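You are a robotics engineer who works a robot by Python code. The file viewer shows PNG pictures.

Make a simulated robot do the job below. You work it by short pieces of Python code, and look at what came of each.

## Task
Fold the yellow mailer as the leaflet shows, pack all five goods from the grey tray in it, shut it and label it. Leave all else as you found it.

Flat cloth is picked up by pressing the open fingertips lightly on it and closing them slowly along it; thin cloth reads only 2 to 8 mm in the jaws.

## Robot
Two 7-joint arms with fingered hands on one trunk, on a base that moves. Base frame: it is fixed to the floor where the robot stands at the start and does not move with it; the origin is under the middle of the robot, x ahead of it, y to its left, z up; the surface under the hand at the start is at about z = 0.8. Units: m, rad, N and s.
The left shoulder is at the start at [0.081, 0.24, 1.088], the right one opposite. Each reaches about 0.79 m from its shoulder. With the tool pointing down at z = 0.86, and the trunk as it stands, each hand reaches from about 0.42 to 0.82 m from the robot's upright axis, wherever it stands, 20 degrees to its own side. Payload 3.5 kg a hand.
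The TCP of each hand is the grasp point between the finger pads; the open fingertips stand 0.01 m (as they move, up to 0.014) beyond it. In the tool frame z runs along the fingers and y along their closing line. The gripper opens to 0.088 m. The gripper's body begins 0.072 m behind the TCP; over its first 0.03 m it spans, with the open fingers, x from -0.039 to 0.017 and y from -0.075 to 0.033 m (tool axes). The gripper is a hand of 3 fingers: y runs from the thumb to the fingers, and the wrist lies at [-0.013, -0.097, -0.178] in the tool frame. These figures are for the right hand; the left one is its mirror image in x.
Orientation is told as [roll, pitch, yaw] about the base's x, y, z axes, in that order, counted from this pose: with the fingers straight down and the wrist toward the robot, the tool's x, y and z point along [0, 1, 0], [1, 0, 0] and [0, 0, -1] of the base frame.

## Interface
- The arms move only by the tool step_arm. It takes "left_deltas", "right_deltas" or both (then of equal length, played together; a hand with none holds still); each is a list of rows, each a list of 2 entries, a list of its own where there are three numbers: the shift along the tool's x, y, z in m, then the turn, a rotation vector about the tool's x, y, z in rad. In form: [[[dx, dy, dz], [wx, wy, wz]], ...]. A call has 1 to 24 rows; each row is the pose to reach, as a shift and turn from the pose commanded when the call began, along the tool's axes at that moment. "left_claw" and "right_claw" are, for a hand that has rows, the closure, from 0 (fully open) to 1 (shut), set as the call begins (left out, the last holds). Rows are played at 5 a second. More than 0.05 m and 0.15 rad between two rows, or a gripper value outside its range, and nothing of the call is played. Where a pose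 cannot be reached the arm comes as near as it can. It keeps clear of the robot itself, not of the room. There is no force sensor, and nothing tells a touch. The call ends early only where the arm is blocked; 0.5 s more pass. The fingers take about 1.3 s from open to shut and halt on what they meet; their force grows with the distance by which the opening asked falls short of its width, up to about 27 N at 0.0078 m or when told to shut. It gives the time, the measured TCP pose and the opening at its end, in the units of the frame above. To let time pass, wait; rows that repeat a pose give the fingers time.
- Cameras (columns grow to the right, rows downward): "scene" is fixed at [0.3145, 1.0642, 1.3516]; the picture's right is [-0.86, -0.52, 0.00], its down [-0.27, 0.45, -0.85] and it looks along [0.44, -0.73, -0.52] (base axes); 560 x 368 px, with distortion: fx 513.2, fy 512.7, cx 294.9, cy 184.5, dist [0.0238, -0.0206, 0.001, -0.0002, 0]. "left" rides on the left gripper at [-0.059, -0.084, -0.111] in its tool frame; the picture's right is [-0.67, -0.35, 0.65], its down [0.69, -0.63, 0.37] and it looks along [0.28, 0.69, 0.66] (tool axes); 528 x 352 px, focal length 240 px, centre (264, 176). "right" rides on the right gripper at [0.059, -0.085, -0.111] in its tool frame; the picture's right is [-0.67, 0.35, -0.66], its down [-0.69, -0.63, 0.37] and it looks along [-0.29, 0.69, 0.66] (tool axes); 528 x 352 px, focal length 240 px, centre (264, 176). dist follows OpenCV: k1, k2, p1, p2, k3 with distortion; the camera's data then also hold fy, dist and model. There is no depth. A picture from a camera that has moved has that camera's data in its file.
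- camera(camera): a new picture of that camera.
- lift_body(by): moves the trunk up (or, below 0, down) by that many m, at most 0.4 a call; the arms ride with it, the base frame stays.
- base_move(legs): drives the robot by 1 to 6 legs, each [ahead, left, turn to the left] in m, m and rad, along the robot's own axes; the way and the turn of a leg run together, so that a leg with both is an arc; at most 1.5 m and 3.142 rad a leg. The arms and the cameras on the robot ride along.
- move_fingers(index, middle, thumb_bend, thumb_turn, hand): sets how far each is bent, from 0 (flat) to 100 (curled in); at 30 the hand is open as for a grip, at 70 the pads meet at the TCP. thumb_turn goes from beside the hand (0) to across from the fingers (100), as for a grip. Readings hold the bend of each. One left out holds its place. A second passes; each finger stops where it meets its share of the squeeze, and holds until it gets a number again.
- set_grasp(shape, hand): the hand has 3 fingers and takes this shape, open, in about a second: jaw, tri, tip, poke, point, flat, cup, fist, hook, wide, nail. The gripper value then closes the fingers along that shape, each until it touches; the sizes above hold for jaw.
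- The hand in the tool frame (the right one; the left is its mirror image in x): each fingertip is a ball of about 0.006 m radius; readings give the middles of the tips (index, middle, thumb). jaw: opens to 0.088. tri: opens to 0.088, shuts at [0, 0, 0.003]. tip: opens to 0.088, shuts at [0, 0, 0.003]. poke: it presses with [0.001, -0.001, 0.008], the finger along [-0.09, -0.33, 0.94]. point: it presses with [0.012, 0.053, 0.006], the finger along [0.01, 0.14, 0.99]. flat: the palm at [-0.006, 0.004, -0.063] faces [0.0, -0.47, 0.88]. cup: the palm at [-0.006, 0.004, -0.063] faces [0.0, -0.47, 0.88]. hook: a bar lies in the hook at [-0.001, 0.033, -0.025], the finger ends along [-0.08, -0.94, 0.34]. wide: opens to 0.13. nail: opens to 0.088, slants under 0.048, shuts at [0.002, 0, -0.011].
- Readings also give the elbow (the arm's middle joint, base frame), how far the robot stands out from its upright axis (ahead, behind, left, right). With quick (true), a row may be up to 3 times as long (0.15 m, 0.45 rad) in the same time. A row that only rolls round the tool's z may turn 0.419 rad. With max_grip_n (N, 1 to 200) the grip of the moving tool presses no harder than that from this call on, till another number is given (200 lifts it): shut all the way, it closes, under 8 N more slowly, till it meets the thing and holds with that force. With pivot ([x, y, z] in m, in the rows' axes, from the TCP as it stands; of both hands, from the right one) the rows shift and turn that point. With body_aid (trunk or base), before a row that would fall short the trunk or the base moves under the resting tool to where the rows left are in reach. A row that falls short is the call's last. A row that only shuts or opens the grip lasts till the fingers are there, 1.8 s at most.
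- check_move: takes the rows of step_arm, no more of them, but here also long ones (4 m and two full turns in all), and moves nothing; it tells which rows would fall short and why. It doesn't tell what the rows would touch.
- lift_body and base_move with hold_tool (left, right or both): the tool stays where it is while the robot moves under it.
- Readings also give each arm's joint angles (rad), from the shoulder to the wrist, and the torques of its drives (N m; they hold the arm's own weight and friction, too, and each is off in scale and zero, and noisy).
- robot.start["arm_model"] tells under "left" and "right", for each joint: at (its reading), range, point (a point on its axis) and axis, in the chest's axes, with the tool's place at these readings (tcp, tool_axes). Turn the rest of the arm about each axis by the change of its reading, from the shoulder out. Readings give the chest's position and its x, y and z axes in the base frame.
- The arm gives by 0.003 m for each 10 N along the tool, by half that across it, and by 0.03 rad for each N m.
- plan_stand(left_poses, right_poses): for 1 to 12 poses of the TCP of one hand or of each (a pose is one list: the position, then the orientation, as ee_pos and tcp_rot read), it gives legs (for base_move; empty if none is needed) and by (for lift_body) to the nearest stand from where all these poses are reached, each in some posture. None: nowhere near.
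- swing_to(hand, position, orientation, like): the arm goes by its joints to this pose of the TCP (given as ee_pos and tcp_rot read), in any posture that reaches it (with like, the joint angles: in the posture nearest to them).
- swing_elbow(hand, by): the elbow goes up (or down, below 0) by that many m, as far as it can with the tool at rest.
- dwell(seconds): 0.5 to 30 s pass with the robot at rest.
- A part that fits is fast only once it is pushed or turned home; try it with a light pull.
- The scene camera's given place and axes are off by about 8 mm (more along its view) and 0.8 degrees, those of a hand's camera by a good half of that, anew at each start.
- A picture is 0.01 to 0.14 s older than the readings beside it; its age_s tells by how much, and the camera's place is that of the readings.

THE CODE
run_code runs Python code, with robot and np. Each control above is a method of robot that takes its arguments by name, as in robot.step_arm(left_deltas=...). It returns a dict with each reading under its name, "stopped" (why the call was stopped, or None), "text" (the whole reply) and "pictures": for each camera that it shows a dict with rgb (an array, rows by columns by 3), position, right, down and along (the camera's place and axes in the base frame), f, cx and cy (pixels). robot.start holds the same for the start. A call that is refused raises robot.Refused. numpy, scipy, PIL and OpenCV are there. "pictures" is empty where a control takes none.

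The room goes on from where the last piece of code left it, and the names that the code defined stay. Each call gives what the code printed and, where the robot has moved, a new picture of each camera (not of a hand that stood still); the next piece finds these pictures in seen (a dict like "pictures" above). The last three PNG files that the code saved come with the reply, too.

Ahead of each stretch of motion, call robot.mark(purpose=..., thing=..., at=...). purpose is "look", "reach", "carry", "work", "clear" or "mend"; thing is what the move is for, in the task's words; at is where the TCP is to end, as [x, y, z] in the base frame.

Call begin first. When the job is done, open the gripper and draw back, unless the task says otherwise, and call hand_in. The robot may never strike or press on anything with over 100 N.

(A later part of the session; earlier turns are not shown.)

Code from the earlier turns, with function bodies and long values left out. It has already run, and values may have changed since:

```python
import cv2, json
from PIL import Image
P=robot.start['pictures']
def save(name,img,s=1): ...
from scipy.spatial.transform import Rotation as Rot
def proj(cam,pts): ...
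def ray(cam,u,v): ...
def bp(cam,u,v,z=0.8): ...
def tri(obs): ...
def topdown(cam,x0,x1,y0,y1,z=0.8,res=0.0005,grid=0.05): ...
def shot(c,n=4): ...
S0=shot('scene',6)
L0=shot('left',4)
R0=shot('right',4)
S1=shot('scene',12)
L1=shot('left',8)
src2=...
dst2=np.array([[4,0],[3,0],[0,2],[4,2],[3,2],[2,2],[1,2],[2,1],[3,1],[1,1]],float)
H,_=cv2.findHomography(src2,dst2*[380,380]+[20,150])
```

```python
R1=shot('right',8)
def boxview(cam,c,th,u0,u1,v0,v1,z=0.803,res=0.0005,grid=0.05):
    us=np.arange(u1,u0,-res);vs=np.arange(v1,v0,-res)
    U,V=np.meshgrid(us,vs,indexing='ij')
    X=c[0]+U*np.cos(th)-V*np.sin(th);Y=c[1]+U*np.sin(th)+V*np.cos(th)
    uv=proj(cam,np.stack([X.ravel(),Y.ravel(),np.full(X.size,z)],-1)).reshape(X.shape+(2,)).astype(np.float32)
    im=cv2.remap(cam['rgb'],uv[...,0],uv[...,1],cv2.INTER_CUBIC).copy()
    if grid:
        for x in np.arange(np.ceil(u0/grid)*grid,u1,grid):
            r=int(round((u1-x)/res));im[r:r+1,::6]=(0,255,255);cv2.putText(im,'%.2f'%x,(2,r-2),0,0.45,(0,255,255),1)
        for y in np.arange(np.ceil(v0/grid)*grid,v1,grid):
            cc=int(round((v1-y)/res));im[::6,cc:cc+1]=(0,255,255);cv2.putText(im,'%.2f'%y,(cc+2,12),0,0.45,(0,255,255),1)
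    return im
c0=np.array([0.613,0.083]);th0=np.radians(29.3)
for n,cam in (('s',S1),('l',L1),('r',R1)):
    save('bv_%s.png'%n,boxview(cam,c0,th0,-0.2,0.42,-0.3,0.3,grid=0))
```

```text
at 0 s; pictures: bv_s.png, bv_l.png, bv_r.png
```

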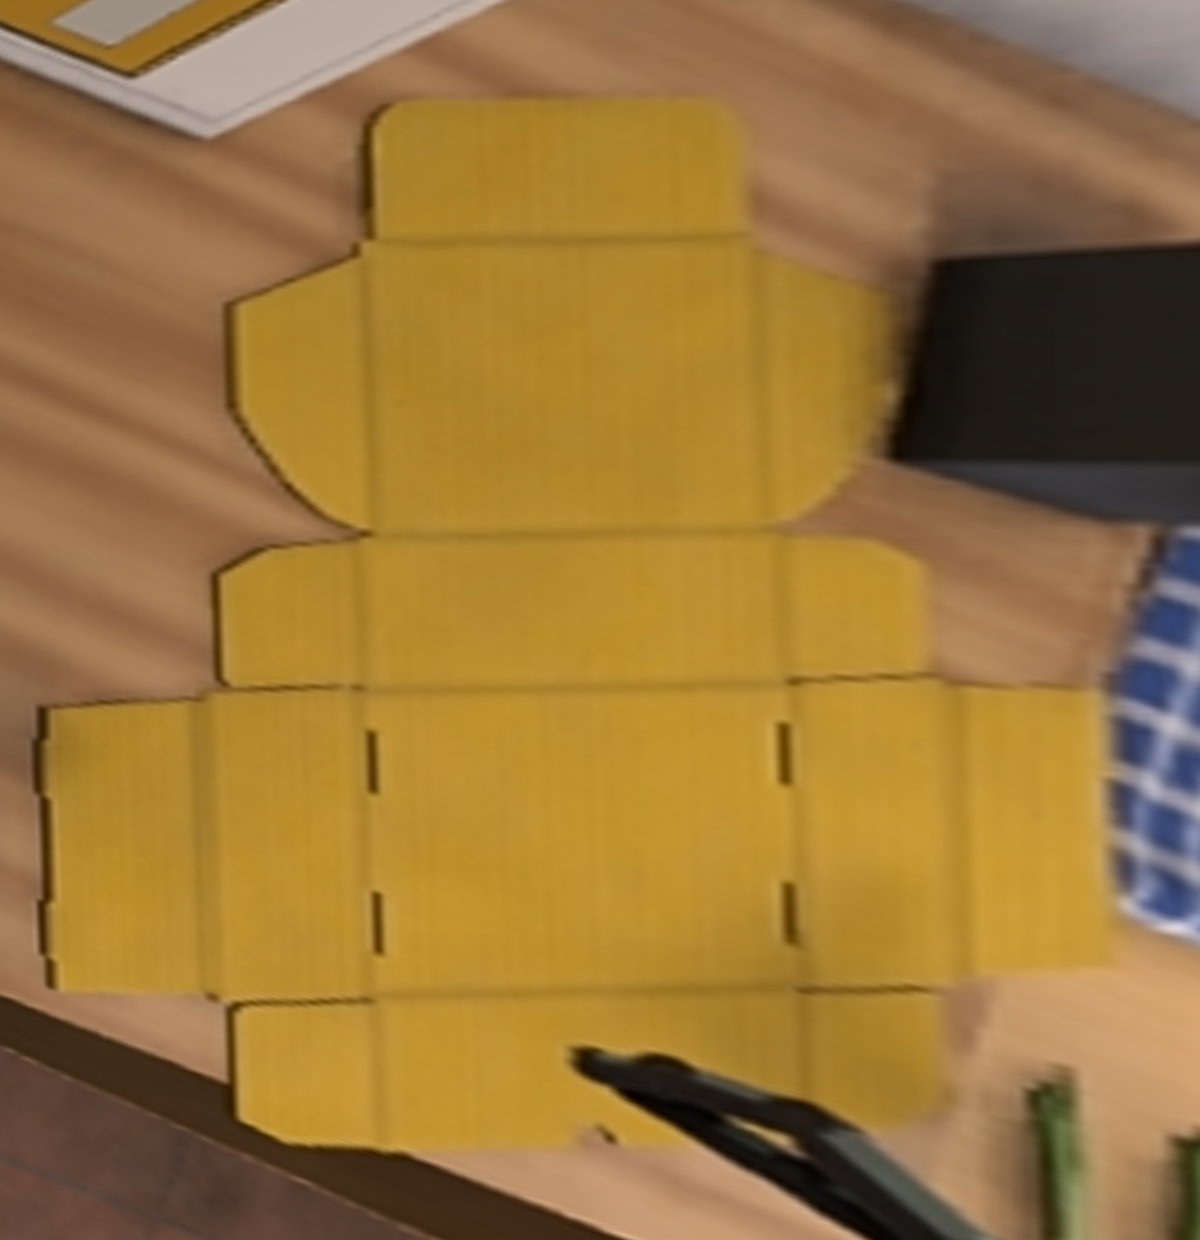

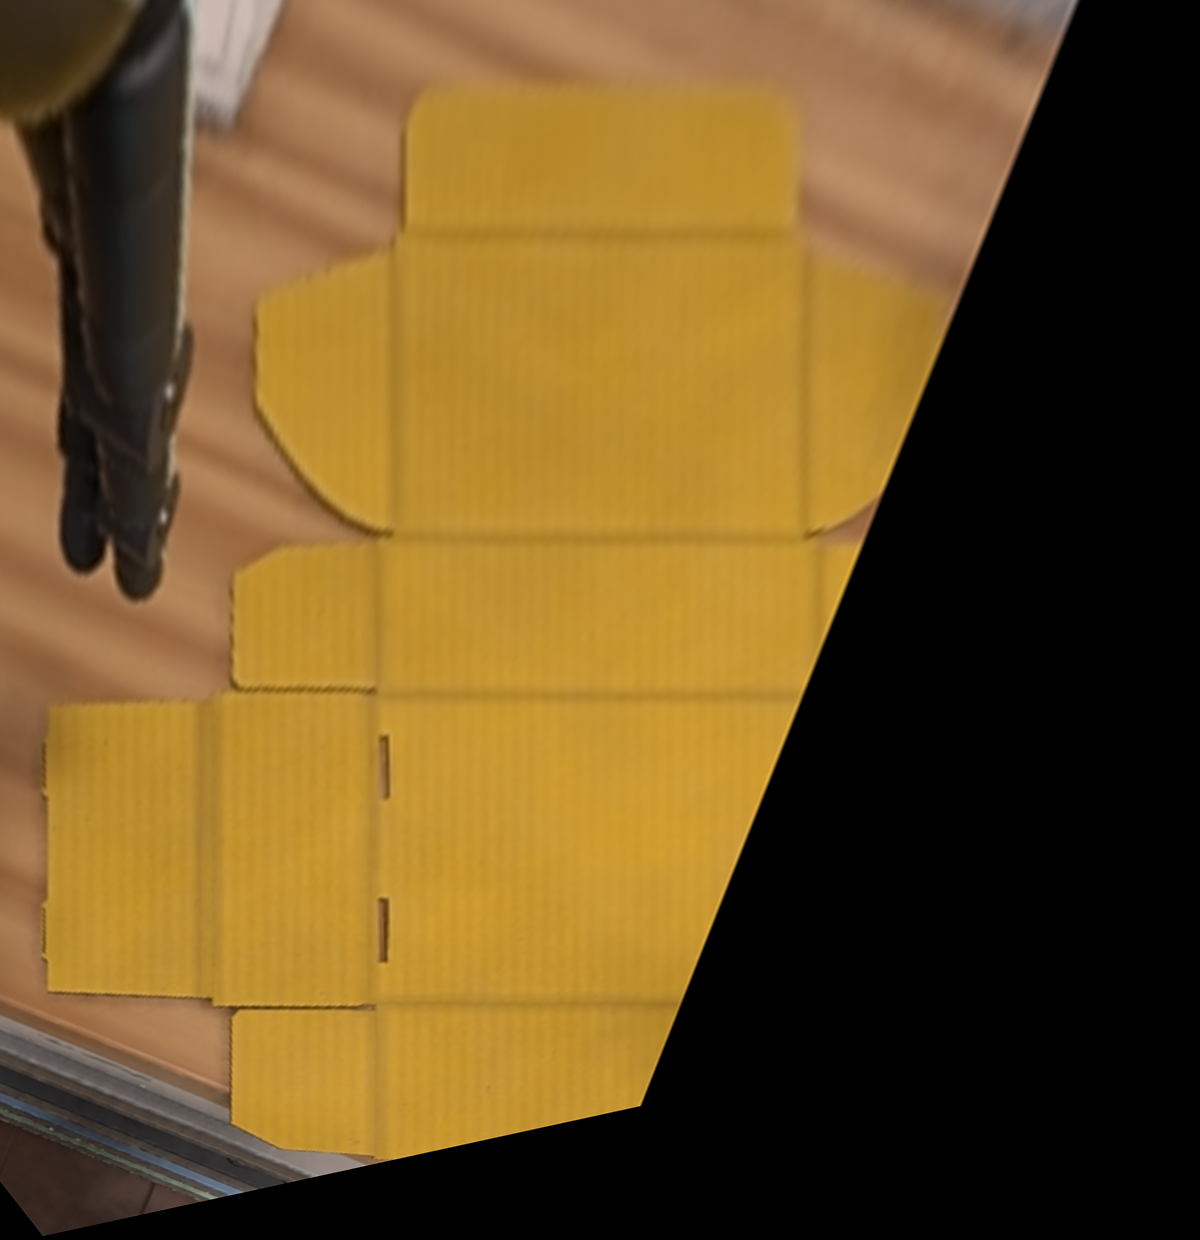

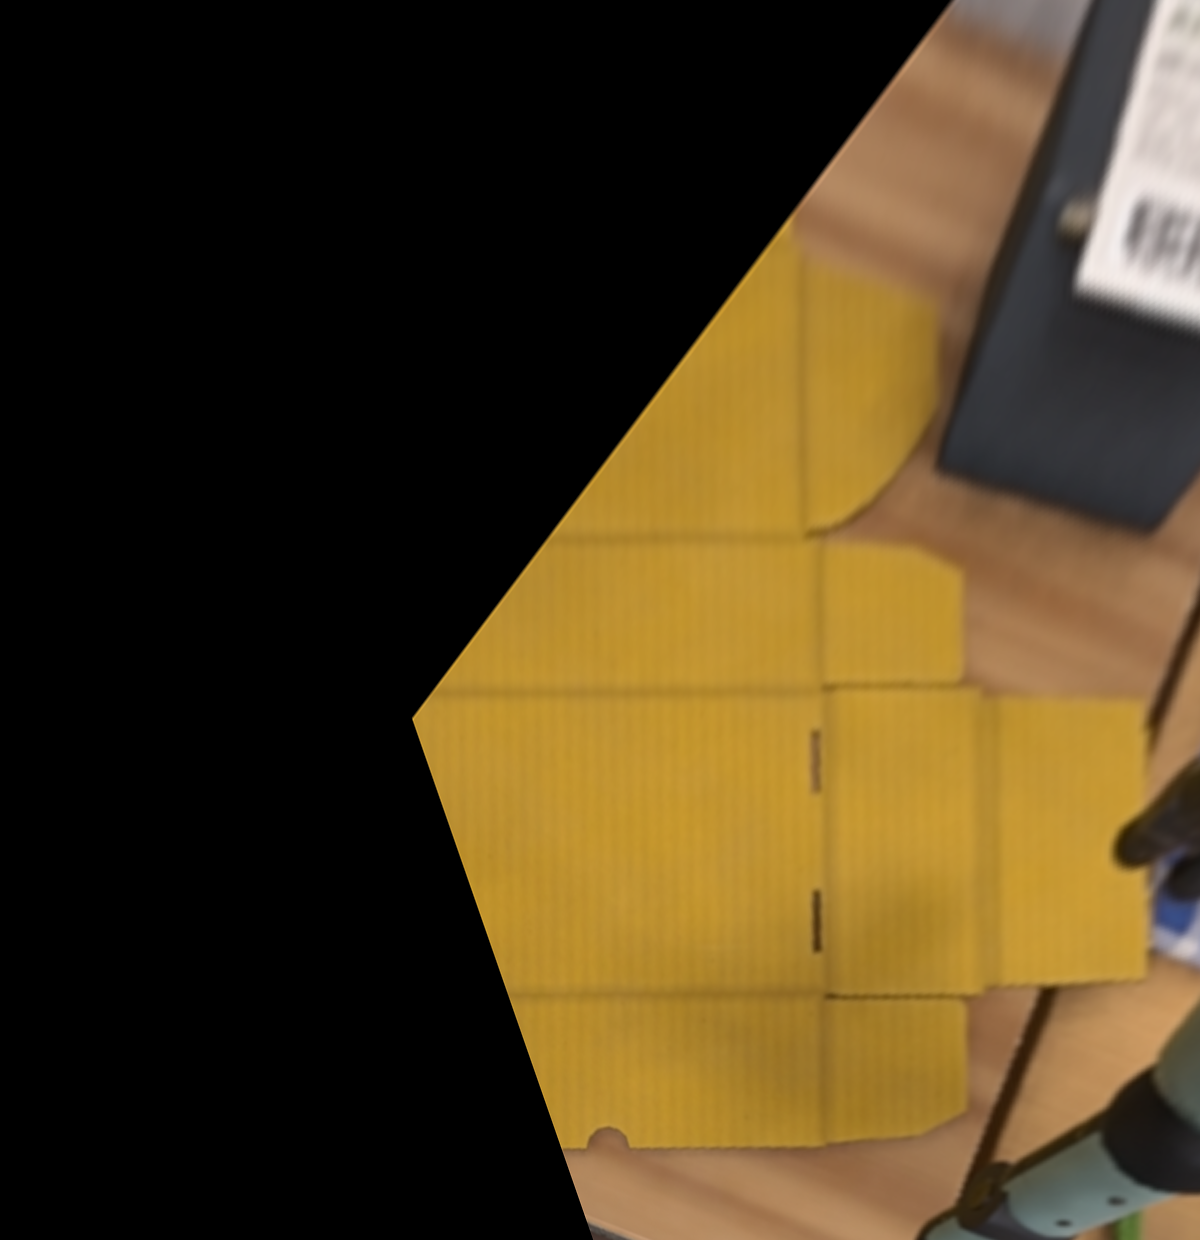

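```python
B0=np.array([[0,1,0],[1,0,0],[0,0,-1]],float).T
def Rof(rpy): return Rot.from_euler('xyz',rpy).as_matrix()@B0
def rpyof(R): return Rot.from_matrix(R@B0.T).as_euler('xyz')
st=robot.start
def tips(st,h):
    R=Rof(st[h+'_tcp_rot']);return np.array(st[h+'_ee_pos'])+np.array(st[h+'_fingertips'])@R.T
def crop(cam,x0,y0,x1,y1,s,pts=None,lines=None,gain=1.0):
    im=np.array(Image.fromarray(cam['rgb'][y0:y1,x0:x1]).resize((int((x1-x0)*s),int((y1-y0)*s)),Image.BICUBIC))
    if gain!=1: im=(255*(im/255.)**(1/gain)).astype(np.uint8)
    f=lambda p:((proj(cam,p)-[x0,y0]+0.5)*s-0.5)
    if pts is not None:
        for q in f(pts): cv2.circle(im,tuple(int(a) for a in q),3,(255,0,0),-1)
    if lines is not None:
        for l in lines:
            q=f(l)
            if (np.abs(q)<2e4).all(): cv2.polylines(im,[q.astype(np.int32)],False,(0,255,255),1,cv2.LINE_AA)
    return im
a=crop(S1,440,0,560,190,6,np.vstack([tips(st,'left'),tips(st,'right')]),gain=1.4)
save('a.png',a)
b=np.hstack([crop(L1,170,130,350,345,4.5,tips(st,'left'),gain=1.5),crop(R1,190,120,370,335,4.5,tips(st,'right'),gain=1.5)])
save('b.png',b)
save('c.png',np.hstack([crop(R1,215,5,325,115,7),crop(S1,270,70,360,140,11)]))
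```

```text
at 0 s; pictures: a.png, b.png, c.png
```

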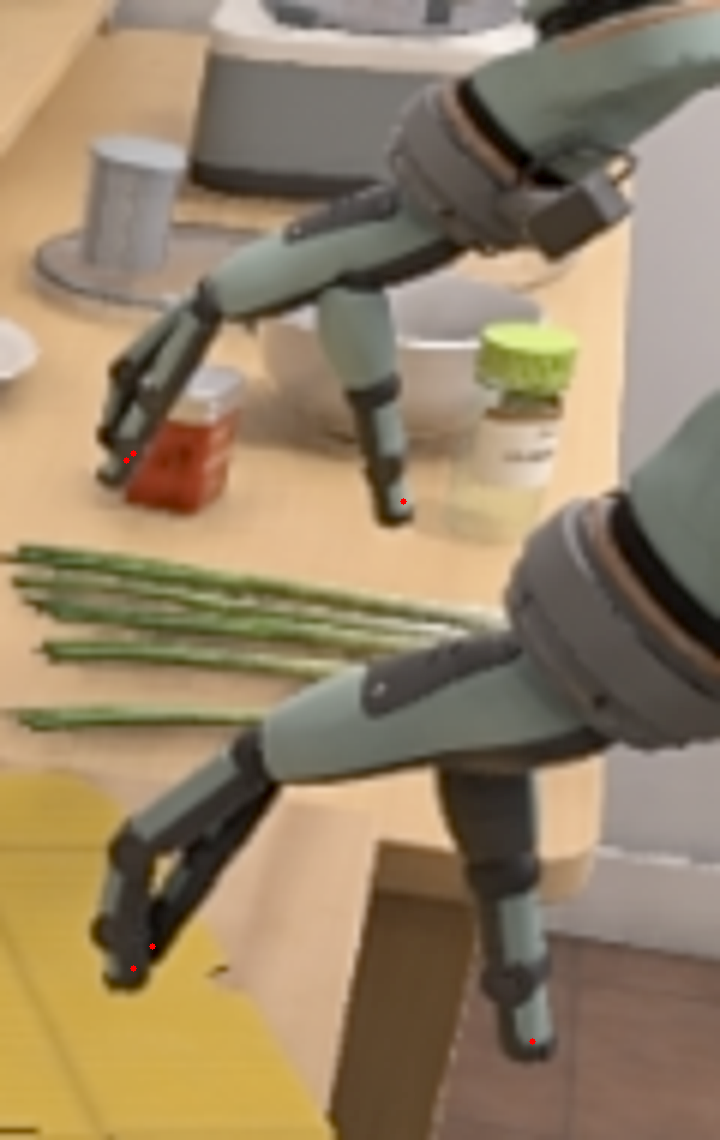

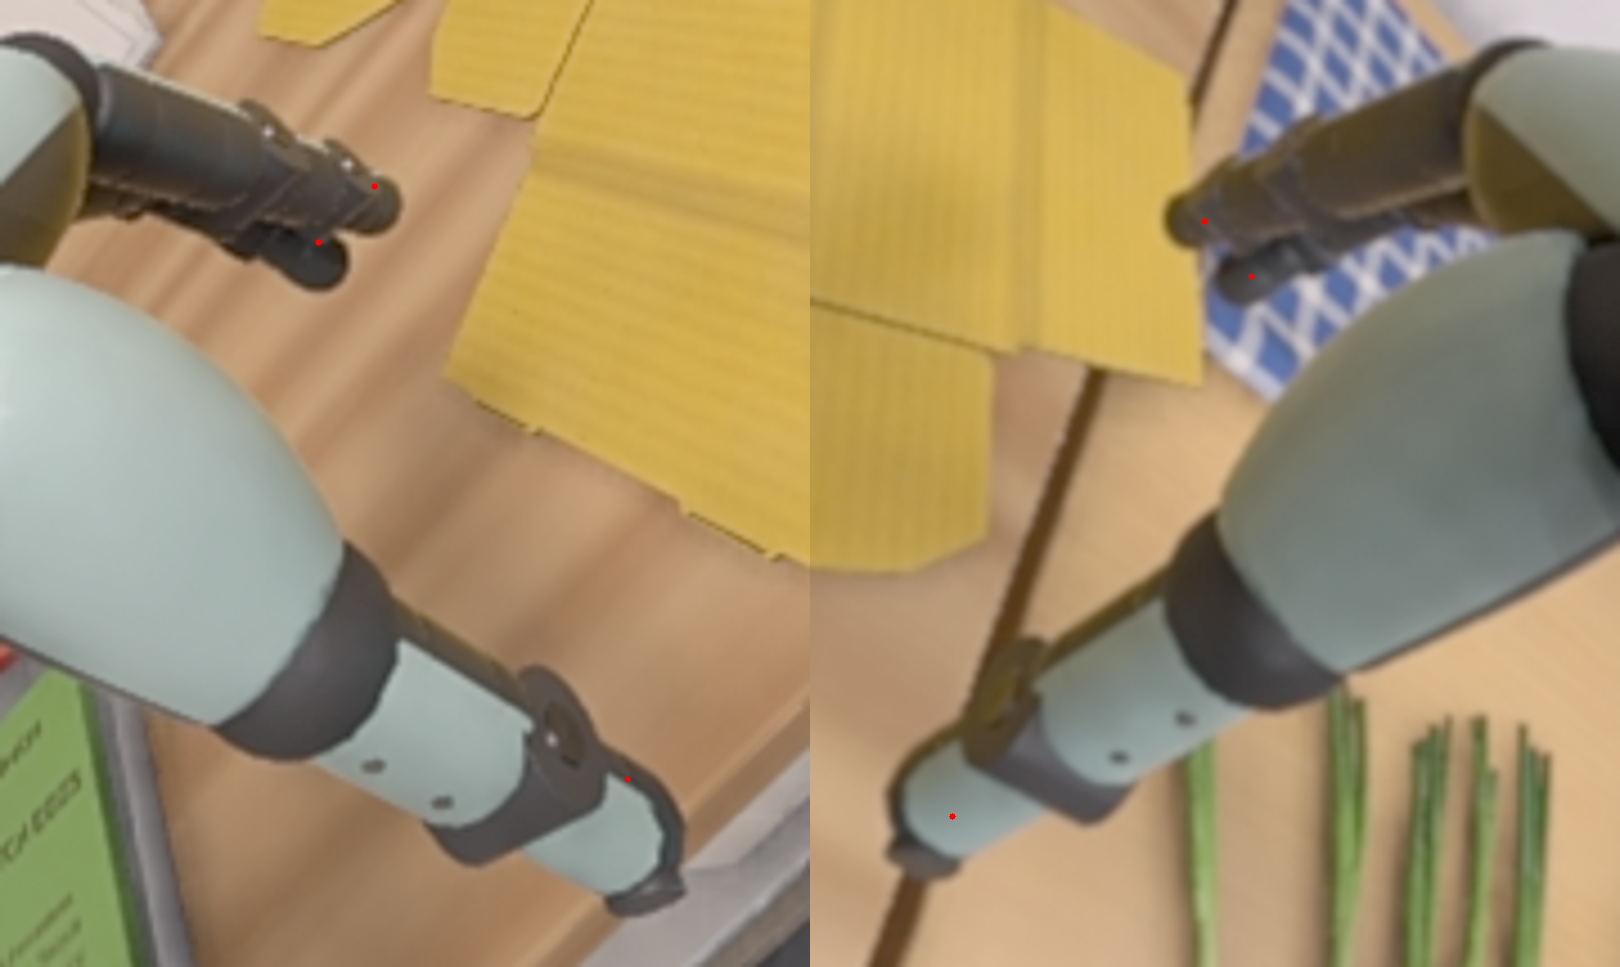

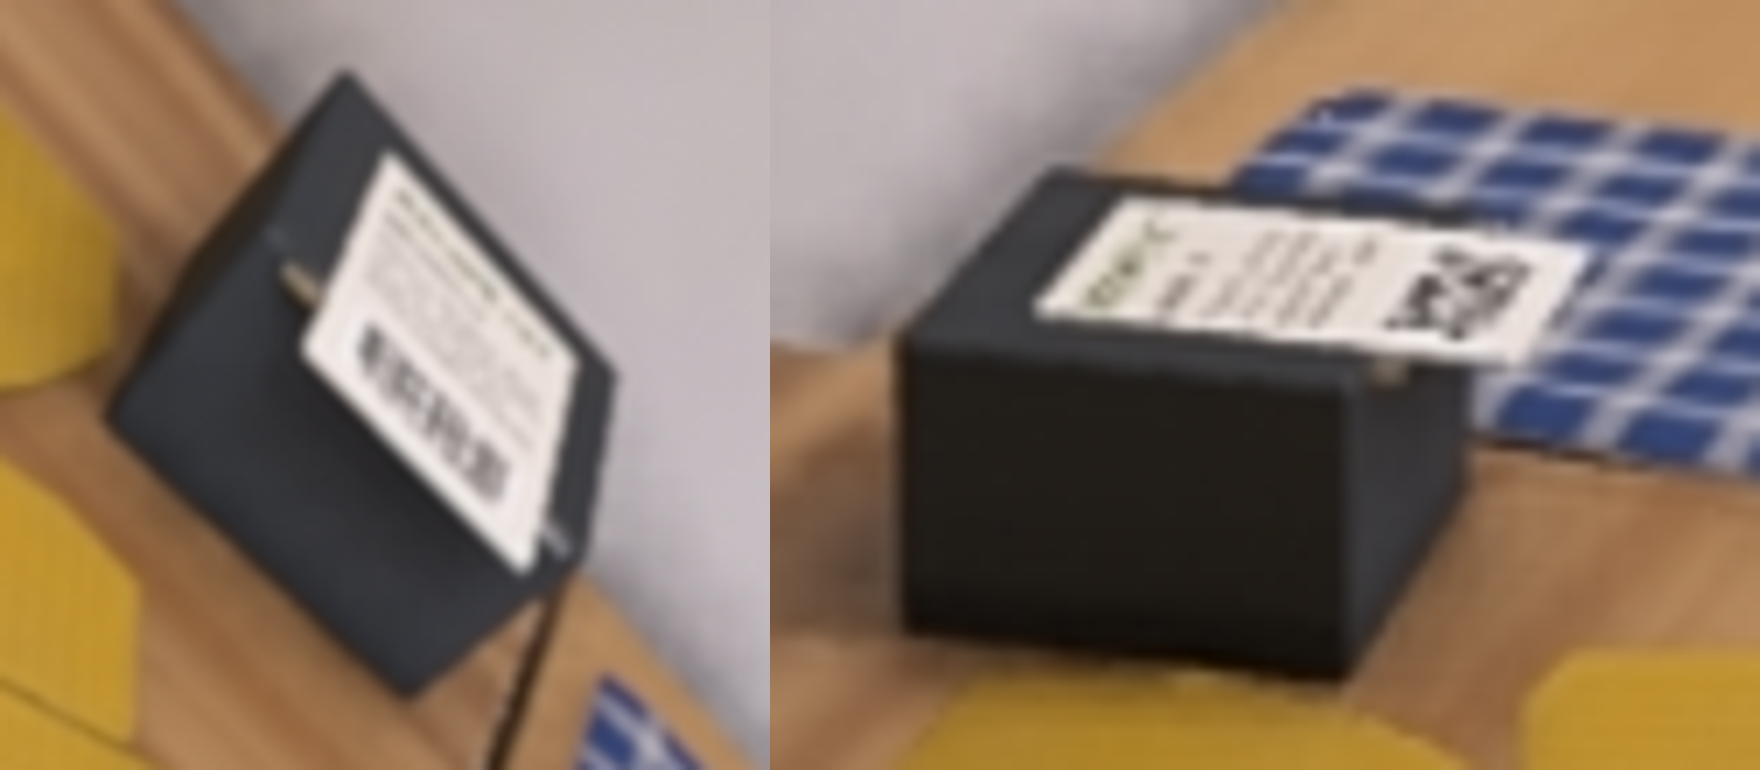

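```python
from scipy.optimize import least_squares
def bv2raw(cam,col,row,z=0.803):
    U=0.42-row*0.0005;V=0.3-col*0.0005
    p=[c0[0]+U*np.cos(th0)-V*np.sin(th0),c0[1]+U*np.sin(th0)+V*np.cos(th0),z]
    return proj(cam,p)[0]
# features: name -> function of params giving (u,v)
names=['a','b','H','Lid','lw','sv','s1','s2','ow','ie','iw','ear','ef','dw','tk']
p0=dict(a=0.077,b=0.113,H=0.077,Lid=0.15,lw=0.103,sv=0.108,s1=0.025,s2=0.056,ow=0.194,ie=0.275,iw=0.071,ear=0.184,ef=0.111,dw=0.17,tk=0.07)
F={}
for s,n in ((1,'L'),(-1,'R')):
    F['sB2'+n]=lambda p,s=s:(p['s2'],s*p['sv']);F['sB1'+n]=lambda p,s=s:(p['s1'],s*p['sv'])
    F['sF1'+n]=lambda p,s=s:(-p['s1'],s*p['sv']);F['sF2'+n]=lambda p,s=s:(-p['s2'],s*p['sv'])
    F['cB'+n]=lambda p,s=s:(p['a'],s*p['b']);F['cF'+n]=lambda p,s=s:(-p['a'],s*p['b'])
    F['wB'+n]=lambda p,s=s:(p['a']+p['H'],s*p['ef']);F['lid'+n]=lambda p,s=s:(p['a']+p['H']+p['Lid'],s*p['lw'])
    F['oB'+n]=lambda p,s=s:(p['a'],s*p['ow']);F['oF'+n]=lambda p,s=s:(-p['a'],s*p['ow'])
    F['iB'+n]=lambda p,s=s:(p['iw'],s*p['ie']);F['iF'+n]=lambda p,s=s:(-p['iw'],s*p['ie'])
obs={'s':dict(sB2L=(371,731),sB1L=(373,793),sF1L=(377,893),sF2L=(379,954),sB2R=(784,723),sB1R=(786,784),sF1R=(789,883),sF2R=(791,945),
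 cBL=(364,689),cBR=(790,682),cFL=(376,998),cFR=(800,990),wBL=(360,536),wBR=(783,528),lidL=(365,242),lidR=(757,235),oBL=(206,692),oFL=(216,997),oBR=(943,679),oFR=(952,988),iBL=(46,707),iFL=(56,988),iBR=(1105,688),iFR=(1114,965)),
 'l':dict(sB2L=(385,736),sB1L=(385,799),sF1L=(384,899),sF2L=(384,962),cBL=(375,694),cFL=(373,1004),wBL=(378,538),wBR=(820,540),lidL=(396,237),lidR=(808,236),oBL=(214,692),oFL=(213,1004),iBL=(50,706),iFL=(48,991)),
 'r':dict(sB2R=(816,730),sB1R=(816,793),sF1R=(817,890),sF2R=(817,952),cBR=(826,689),cFR=(828,995),wBR=(822,538),lidR=(803,240),oBR=(979,687),oFR=(983,992),iBR=(1146,700),iFR=(1146,978))}
cams={'s':S1,'l':L1,'r':R1}
O=[(k,n,bv2raw(cams[k],*xy)) for k in obs for n,xy in obs[k].items()]
tl=tips(st,'left');tr=tips(st,'right')
f45=lambda x0,y0,x,y,s:np.array([x0+(x+.5)/s-.5,y0+(y+.5)/s-.5])
T=[('l',tl[0],f45(170,130,375,207,4.5),1),('l',tl[1],f45(170,130,320,263,4.5),1),('l',tl[2],f45(170,130,630,840,4.5),2.5),
('r',tr[0],f45(190,120,382,220,4.5),1),('r',tr[1],f45(190,120,433,278,4.5),1),('r',tr[2],f45(190,120,130,800,4.5),2.5),
('s',tr[2],f45(440,0,393,505,6),.6),('s',tl[2],f45(440,0,527,1037,6),.6),('s',tl[1],f45(440,0,127,968,6),.6),('s',tr[0],f45(440,0,115,470,6),.6)]
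def corr(cam,d):
    c=dict(cam);A=np.stack([cam['right'],cam['down'],cam['along']],1)
    c['position']=cam['position']+A@d[:3];A2=A@Rot.from_rotvec(d[3:6]).as_matrix()
    c['right'],c['down'],c['along']=A2.T;return c
def res(x):
    cc={k:corr(cams[k],x[6*i:6*i+6]) for i,k in enumerate('slr')}
    bx,by,bt,bz=x[18:22];p=dict(zip(names,x[22:]));r=[]
    for k,n,uv in O:
        u,v=F[n](p);r+=list((proj(cc[k],[bx+u*np.cos(bt)-v*np.sin(bt),by+u*np.sin(bt)+v*np.cos(bt),bz])[0]-uv)/0.5)
    for k,P3,uv,sg in T: r+=list((proj(cc[k],P3)[0]-uv)/sg)
    r+=list(x[0:6]/np.array([.006,.006,.012,.01,.01,.01]))+list(x[6:18]/np.tile([.003,.003,.005,.006,.006,.006],2))
    r+=[(p[n]-p0[n])/0.02 for n in names]+[(bz-0.803)/0.01]
    return np.array(r)
x0=np.r_[np.zeros(18),c0,th0,0.803,[p0[n] for n in names]]
sol=least_squares(res,x0);x=sol.x
np.set_printoptions(precision=4,suppress=True,linewidth=160)
print(x[:18].reshape(3,6),x[18:22],np.degrees(x[20]),dict(zip(names,np.round(x[22:],4))),np.sqrt(np.mean(sol.fun**2)))
print(np.sqrt(np.diag(np.linalg.inv(sol.jac.T@sol.jac)))[18:22])
print(sol.fun[2*len(O):2*len(O)+20])
CAL={'scene':x[0:6].copy(),'left':x[6:12].copy(),'right':x[12:18].copy()}
```

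```text
[[-0.0001  0.0061 -0.0048  0.0123 -0.0015  0.015 ]
 [-0.0001 -0.0046  0.0033 -0.0069  0.0005 -0.0055]
 [ 0.0018 -0.0006 -0.005  -0.0027 -0.002   0.0002]] [0.6129 0.0817 0.5173 0.8027] 29.6404700496937 {'a': np.float64(0.0773), 'b': np.float64(0.1117), 'H': np.float64(0.077), 'Lid': np.float64(0.1495), 'lw': np.float64(0.1019), 'sv': np.float64(0.1066), 's1': np.float64(0.0248), 's2': np.float64(0.0561), 'ow': np.float64(0.191), 'ie': np.float64(0.2737), 'iw': np.float64(0.0705), 'ear': np.float64(0.184), 'ef': np.float64(0.1103), 'dw': np.float64(0.17), 'tk': np.float64(0.07)} 0.5412890479514438
[0.0009 0.0007 0.002  0.001 ]
[-0.193  -0.1141 -0.7933 -0.1223  0.0222 -0.691   0.6511  0.604  -0.3608 -0.3214  0.6357 -0.4907 -0.3868  0.8536  0.2317 -0.3009  1.002   0.6481  0.2157
  0.5154]
at 0 s; pictures: none, as the robot has not moved
```

```python
def C(name,cam): return corr(cam,CAL[name])
Sc=C('scene',S1);Lc=C('left',L1);Rc=C('right',R1)
def onplane(cam,uv,p,n):
    d=ray(cam,*uv);t=np.dot(np.asarray(p)-cam['position'],n)/np.dot(d,n);return cam['position']+t*d
for h,pts in (('left',dict(mcp=(255,760,.005),pip=(130,840,.01),dip=(115,930,.01),tip=(127,968,.01),tb=(487,770,0),tm=(505,870,0),ti=(517,980,0),tt=(527,1037,0),ring=(625,625,.013))),('right',dict(mcp=(207,297,.005),pip=(125,372,-.009),tip=(115,470,.005),tb=(355,295,0),tm=(372,385,0),ti=(388,470,0),tt=(393,505,0),ring=(462,165,-.013),cam=(578,210,.059),ringtop=(445,85,-.013),ringbot=(490,250,-.013)))):
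    R=Rof(st[h+'_tcp_rot']);p=np.array(st[h+'_ee_pos'])
    for k,(a,b,xx) in pts.items():
        q=onplane(Sc,f45(440,0,a,b,6),p+R[:,0]*xx,R[:,0]);print(h,k,(q-p)@R)
print('base?',[bp(Sc,548,352,z) for z in (0.05,0.15,0.25,0.35)])
print('table edge',bp(Sc,463,366),bp(Sc,502,141),bp(Lc,300,331),bp(Lc,445,200))
print('leg',bp(Sc,474,349,0),bp(Sc,466,349,0))
# stand
for n,a,b in (('topNL',(270,228),(1350-770,378)),('topNR',(580,565),(1470-770,215)),('topFL',(345,70),(900-770,340)),('topFR',(617,375),(1055-770,168)),('botNL',(108,415),(1350-770,678)),('labNL',(300,352),(1525-770,365)),('labNR',(522,574),(1590-770,245)),('labFL',(388,153),(1035-770,312)),('labFR',(578,358),(1120-770,198))):
    print(n,*tri([(Rc,*f45(215,5,*a,7)),(Sc,*f45(270,70,*b,11))]))
save('a.png',topdown(Sc,0.35,0.8,0.45,0.85,z=0.815,res=0.0004))
save('b.png',topdown(Lc,0.35,0.8,0.45,0.85,z=0.815,res=0.0004))
# arm model
AM=robot.start['arm_model']
def fk(h,q,full=False):
    m=AM[h];R=np.eye(3);t=np.zeros(3);ax=[];pt=[]
    for i in range(7):
        a=np.array(m['axis'][i]);p=np.array(m['point'][i])
        ax.append(R@a);pt.append(R@p+t)
        Ri=cv2.Rodrigues(a/np.linalg.norm(a)*(q[i]-m['at'][i]))[0]
        t=R@(p-Ri@p)+t;R=R@Ri
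    p=R@np.array(m['tcp'])+t;Rt=R@np.array(m['tool_axes']).T
    return (p,Rt,np.array(ax),np.array(pt)) if full else (p,Rt)
for h in AM:
    p,R,ax,pt=fk(h,st[h+'_joint angles'],True);Cx=np.array(st['chest axes']).T
    print(h,Cx@p+st['chest position'],rpyof(Cx@R),'\n',(pt-p)@R,np.linalg.norm(np.diff(pt,axis=0),axis=1))
```

```text
left mcp [ 0.005   0.0286 -0.0628]
left pip [ 0.01    0.0555 -0.0355]
left dip [ 0.01    0.0556 -0.0084]
left tip [0.01   0.0507 0.0021]
left tb [-0.     -0.0262 -0.0699]
left tm [-0.     -0.0357 -0.044 ]
left ti [-0.     -0.0445 -0.0144]
left tt [-0.     -0.05    0.0011]
left ring [ 0.013 -0.05  -0.118]
right mcp [ 0.005   0.0266 -0.0674]
right pip [-0.009   0.0547 -0.0318]
right tip [0.005  0.0496 0.0013]
right tb [-0.     -0.0229 -0.0734]
right tm [-0.     -0.0345 -0.0424]
right ti [-0.     -0.0455 -0.0125]
right tt [ 0.     -0.0496  0.    ]
right ring [-0.013  -0.0476 -0.1188]
right cam [ 0.059  -0.0953 -0.1253]
right ringtop [-0.013  -0.037  -0.1448]
right ringbot [-0.013  -0.0624 -0.0911]
base? [array([ 0.2168, -0.299 ,  0.05  ]), array([ 0.224 , -0.1936,  0.15  ]), array([ 0.2312, -0.0881,  0.25  ]), array([0.2385, 0.0173, 0.35  ])]
table edge [0.362  0.5715 0.8   ] [ 0.4599 -0.1369  0.8   ] [0.3915 0.3829 0.8   ] [0.4123 0.1866 0.8   ]
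leg [ 0.424  -0.2427  0.    ] [ 0.4466 -0.2295  0.    ]
topNL [0.8607 0.0275 0.8743] [array([ 0.5, -0.4]), array([0.1, 0.4])]
topNR [ 0.8886 -0.0856  0.8704] [array([ 0.6, -0.4]), array([0.1, 0.5])]
topFL [0.963  0.0528 0.8729] [array([ 0.3, -0.3]), array([0. , 0.3])]
topFR [ 0.9891 -0.0602  0.873 ] [array([ 0.5, -0.3]), array([0. , 0.4])]
botNL [0.8596 0.0289 0.804 ] [array([-0.4,  0.2]), array([-0.2, -0.3])]
labNL [0.8307 0.0011 0.8744] [array([ 0.3, -0.3]), array([0. , 0.3])]
labNR [ 0.8509 -0.0733  0.8737] [array([ 0.6, -0.4]), array([0.1, 0.5])]
labFL [0.9424 0.0277 0.8756] [array([ 0.1, -0.1]), array([-0. ,  0.1])]
labFR [ 0.9635 -0.0474  0.875 ] [array([ 0., -0.]), array([-0. ,  0.1])]
left [0.4076 0.2804 0.9507] [-0.0012 -0.001  -0.0006] 
 [[-0.1085 -0.3369 -0.1373]
 [-0.0418 -0.3272 -0.1376]
 [ 0.0461 -0.3108 -0.1248]
 [ 0.247  -0.2448 -0.1017]
 [ 0.1811 -0.1802 -0.1281]
 [ 0.0127 -0.0968 -0.1778]
 [ 0.0127 -0.0638 -0.1339]] [0.0674 0.0903 0.2128 0.0959 0.1944 0.0549]
right [ 0.5183 -0.0912  0.9584] [ 0.0003 -0.0026 -0.003 ] 
 [[-0.0838 -0.4472 -0.1306]
 [-0.1423 -0.4243 -0.1551]
 [-0.1877 -0.3556 -0.1923]
 [-0.2712 -0.1777 -0.2737]
 [-0.1902 -0.133  -0.2484]
 [-0.0127 -0.0969 -0.1778]
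 [-0.0127 -0.0638 -0.1339]] [0.0675 0.0903 0.2128 0.0959 0.1944 0.055 ]
at 0 s; pictures: a.png, b.png
```

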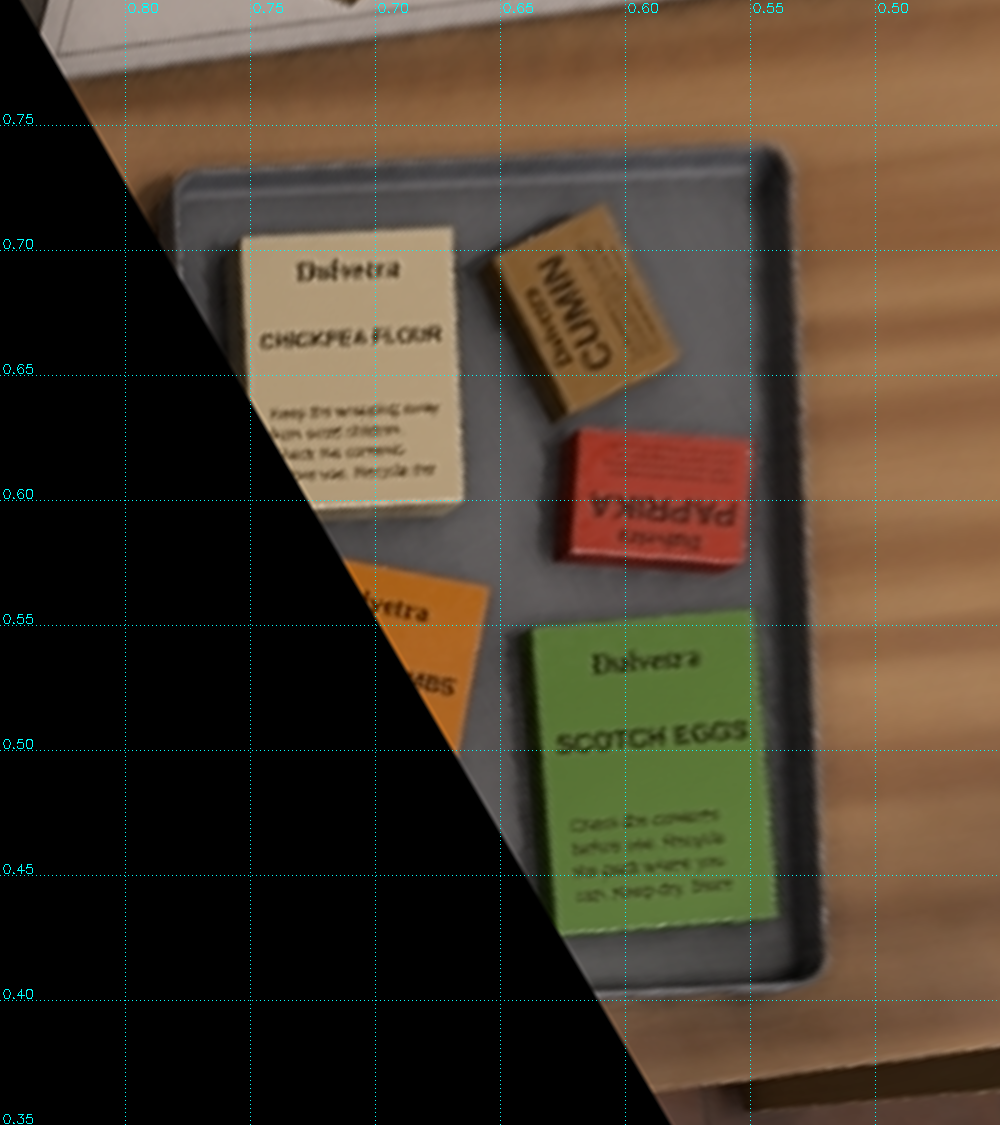

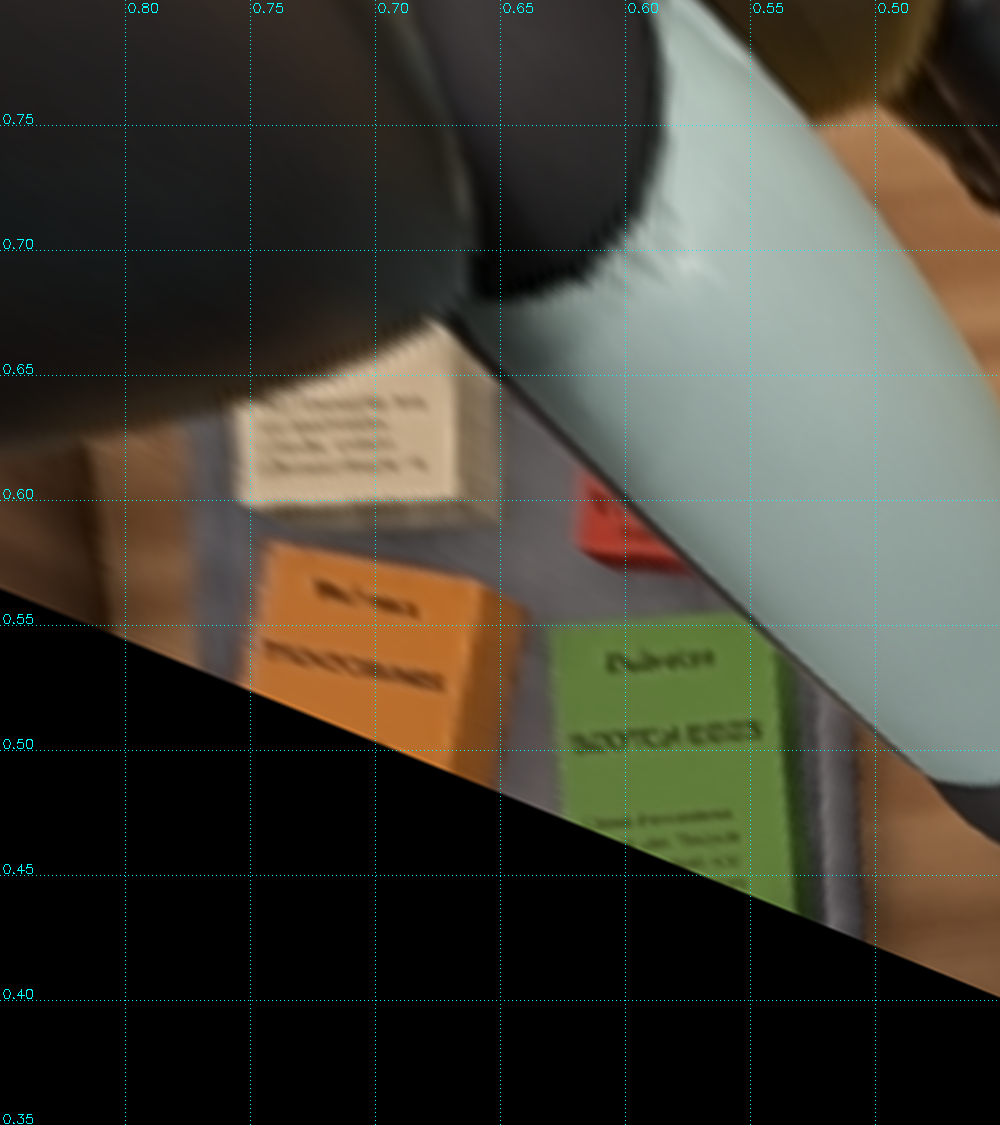

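```python
from scipy.interpolate import CubicSpline, PchipInterpolator
from scipy.spatial.transform import Slerp
D=np.radians
CMD={};LAST=dict(robot.start)
def meas(h,r=None):
    r=r or LAST;return np.array(r[h+'_ee_pos']),Rof(r[h+'_tcp_rot'])
def sync(hs=('left','right')):
    for h in hs: CMD[h]=meas(h)
sync()
def upd(r):
    LAST.update({k:v for k,v in r.items() if k!='pictures'});return r
def deltas(h,poses,base=None):
    p0,R0=base or CMD[h]
    return [[[float(a) for a in R0.T@(p-p0)],[float(a) for a in Rot.from_matrix(R0.T@R).as_rotvec()]] for p,R in poses]
def rep(hs=('left','right')):
    for h in hs:
        p,R=meas(h);e=Rot.from_matrix(R@CMD[h][1].T).as_rotvec()
        print(' ',h,'p',p,'err mm',np.round((p-CMD[h][0])*1e3,1),'rot',np.round(e,3),'gap',LAST[h+'_finger_gap'],'bend',LAST[h+'_bend'],'tq',LAST[h+'_joint torques'])
def play(L=None,R=None,lc=None,rc=None,verbose=True,**kw):
    n=max(len(L or []),len(R or []));P={}
    if L: P['left']=list(L)+[L[-1]]*(n-len(L))
    if R: P['right']=list(R)+[R[-1]]*(n-len(R))
    k=int(np.ceil(n/24));b=np.linspace(0,n,k+1).round().astype(int)
    for i in range(k):
        a=dict(kw)
        for h in P: a[h+'_deltas']=deltas(h,P[h][b[i]:b[i+1]])
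        if i==0:
            if lc is not None:a['left_claw']=float(lc)
            if rc is not None:a['right_claw']=float(rc)
        r=upd(robot.step_arm(**a))
        for h in P: CMD[h]=P[h][b[i+1]-1]
        if r['stopped']:
            print('STOPPED',r['stopped']);print(r['text'][:600]);break
    if verbose: rep(P.keys())
    return r
def spline(way,n=None,dp=0.03,dr=0.12,ease=True):
    ps=np.array([w[0] for w in way]);Rs=Rot.from_matrix([w[1] for w in way])
    seg=np.maximum(np.linalg.norm(np.diff(ps,axis=0),axis=1)/dp,(Rs[1:]*Rs[:-1].inv()).magnitude()/dr)+1e-6
    t=np.r_[0,np.cumsum(seg)];f=PchipInterpolator(t,ps) if len(way)>2 else (lambda s:ps[0]+(ps[1]-ps[0])*s/t[-1]);sl=Slerp(t,Rs)
    n=n or max(1,int(np.ceil(t[-1]*(1.15 if ease else 1))))
    s=np.arange(1,n+1)/n
    if ease and n>3: s=0.8*s+0.2*(3*s*s-2*s**3)
    return [(np.array(f(min(x*t[-1],t[-1]))),sl(min(x*t[-1],t[-1])).as_matrix()) for x in s]
def to(h,*way,**kw): return spline([CMD[h]]+list(way),**kw)
def chk(L=None,R=None):
    a={}
    n=max(len(L or []),len(R or []))
    for h,P in (('left',L),('right',R)):
        if P:
            P=list(P)+[P[-1]]*(n-len(P));idx=np.unique(np.linspace(0,n-1,min(n,24)).round().astype(int))
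            a[h+'_deltas']=deltas(h,[P[i] for i in idx])
    r=robot.check_move(**a);print(r['text'][:900]);return r
robot.mark(purpose='reach',thing='yellow mailer',at=[0.568,0.16,0.812])
r=upd(robot.base_move(legs=[[0.052,0.079,0.14]]));sync();print(r['text'])
```

```text
time_s: 1.7
left_ee_pos: [0.4162, 0.4187, 0.9489]
left_tcp_rot: [-0.001, 0.004, 0.138]
left_finger_gap: 0.0878
left_shape: jaw
left_bend: [30.0, 30.0, 30.0, 97.0]
left_fingertips: [[-0.0053, 0.0488, 0.0025], [0.0096, 0.0497, 0.0028], [-0.0008, -0.0502, 0.0011]]
left_joint angles: [0.496, 1.419, -0.026, 2.499, 1.691, -1.836, 1.63]
left_joint torques: [5.8, 8.44, 5.28, -0.51, -0.35, -0.04, 0.14]
left_elbow: [0.1365, 0.6277, 1.0515]
right_ee_pos: [0.576, 0.0658, 0.9556]
right_tcp_rot: [-0.003, 0.001, 0.136]
right_finger_gap: 0.0875
right_shape: jaw
right_bend: [30.0, 30.0, 30.0, 97.0]
right_fingertips: [[0.005, 0.0491, 0.002], [-0.0089, 0.0502, 0.0037], [0.0001, -0.0495, 0.0012]]
right_joint angles: [2.103, 1.005, -1.752, 2.058, -2.356, 1.367, -1.881]
right_joint torques: [7.13, 1.88, 4.06, -1.56, -0.14, -0.04, -0.09]
right_elbow: [0.4349, -0.2299, 1.2319]
trunk travel left (down, up): [-0.175, 0.28]
robot x, y, heading: [0.0438, 0.0821, 0.139]
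stands out: [0.585, 0.257, 0.599, 0.431]
chest position: [0.0824, 0.087, 1.0945]
chest axes: [[0.9688, 0.1347, -0.2079], [-0.1379, 0.9904, -0.0009], [0.2058, 0.0295, 0.9781]]
at 2 s; pictures: scene, right, left
```

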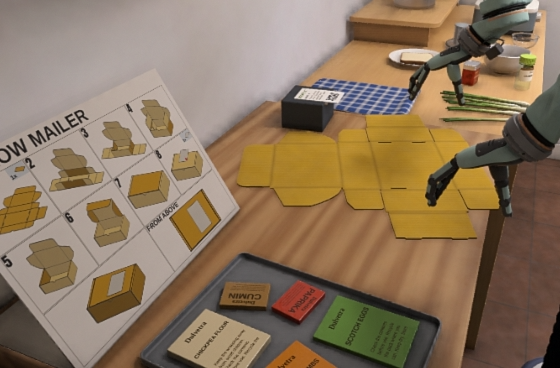

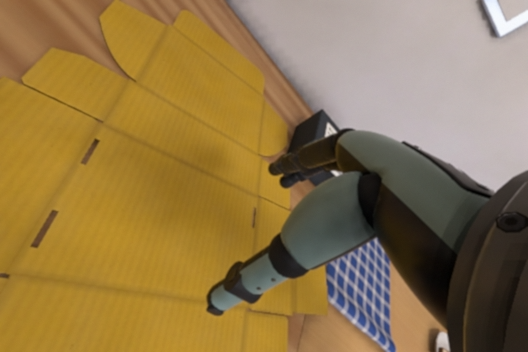

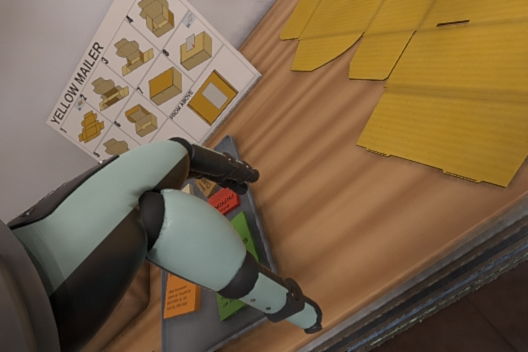

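```python
BOX=[0.6129,0.0817,0.5173];ZT=0.800;TH=0.0027
def Rz(a): return Rot.from_rotvec([0,0,a]).as_matrix()
def bw(p,B=None):
    B=BOX if B is None else B
    return np.asarray(p,float)@Rz(B[2]).T+[B[0],B[1],ZT]
def wb(p,B=None):
    B=BOX if B is None else B
    return (np.asarray(p,float)-[B[0],B[1],ZT])@Rz(B[2])
a_,b_,H_,Ld,lw,ef=0.0773,0.1117,0.077,0.1495,0.1019,0.1103
ANG0=dict(front=0,back=0,lid=0,tuck=0,eFL=0,eFR=0,eBL=0,eBR=0,sL=0,sR=0,pL=0,pR=0,iL=0,iR=0,dL=0,dR=0)
def hinge(p,ax,deg):
    R=Rot.from_rotvec(np.array(ax,float)*D(deg)).as_matrix();p=np.array([p[0],p[1],TH/2+0.0005]);T=np.eye(4);T[:3,:3]=R;T[:3,3]=p-R@p;return T
def panels(A=None,**kw):
    A={**ANG0,**(A or {}),**kw};P={};I=np.eye(4)
    def put(n,T,pts): q=np.array([[x,y,TH,1] for x,y in pts]);P[n]=(q@T.T)[:,:3]
    put('base',I,[(a_,b_),(a_,-b_),(-a_,-b_),(-a_,b_)])
    Tf=hinge((-a_,0),(0,1,0),A['front']);put('front',Tf,[(-a_,ef),(-a_,-ef),(-a_-H_,-ef),(-a_-H_,ef)])
    Tb=hinge((a_,0),(0,-1,0),A['back']);put('back',Tb,[(a_,ef),(a_,-ef),(a_+H_,-ef),(a_+H_,ef)])
    u1=a_+H_;u2=u1+Ld
    Tl=Tb@hinge((u1,0),(0,-1,0),A['lid']);put('lid',Tl,[(u1,lw),(u1,-lw),(u2,-lw),(u2,lw)])
    Tt=Tl@hinge((u2,0),(0,-1,0),A['tuck']);put('tuck',Tt,[(u2,.098),(u2,-.098),(u2+.058,-.097),(u2+.071,-.085),(u2+.071,.085),(u2+.058,.097)])
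    for s,n in ((1,'L'),(-1,'R')):
        for t,m,T in ((-1,'F',Tf),(1,'B',Tb)):
            put('e'+m+n,T@hinge((0,s*ef),(s,0,0),A['e'+m+n]),[(t*(a_+.002),s*ef),(t*(a_+.002),s*.182),(t*(a_+.059),s*.182),(t*(a_+.072),s*.160),(t*(a_+.075),s*ef)])
        Ts=hinge((0,s*b_),(s,0,0),A['s'+n]);put('s'+n,Ts,[(a_,s*b_),(a_,s*.191),(-a_,s*.191),(-a_,s*b_)])
        Tp=Ts@hinge((0,s*.191),(s,0,0),A['p'+n]);put('p'+n,Tp,[(.074,s*.191),(.074,s*.198),(-.074,s*.198),(-.074,s*.191)])
        Ti=Tp@hinge((0,s*.198),(s,0,0),A['i'+n]);put('i'+n,Ti,[(.0735,s*.198),(.0705,s*.2735),(-.0705,s*.2735),(-.0735,s*.198)])
        put('d'+n,Tl@hinge((0,s*lw),(s,0,0),A['d'+n]),[(u1+.002,s*lw),(u1+.008,s*.122),(u1+.025,s*.142),(u1+.064,s*.169),(u1+.118,s*.169),(u2-.006,s*lw)])
    return P
def outl(A=None,B=None,only=None,**kw): return [bw(np.vstack([p,p[:1]]),B) for n,p in panels(A,**kw).items() if only is None or n in only]
def look(c,n=3): return C(c,shot(c,n))
def full(cam,s=3,**kw): h,w=cam['rgb'].shape[:2];return crop(cam,0,0,w,h,s,**kw)
Lc2=look('left');Rc2=look('right')
save('a.png',full(Rc2,lines=outl()));save('b.png',full(Lc2,lines=outl()))
from shapely.geometry import Polygon
```

```text
Traceback (most recent call last):
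  File "code9", line 36, in <module>
    from shapely.geometry import Polygon
ModuleNotFoundError: No module named 'shapely'
at 2 s; pictures: a.png, b.png
```

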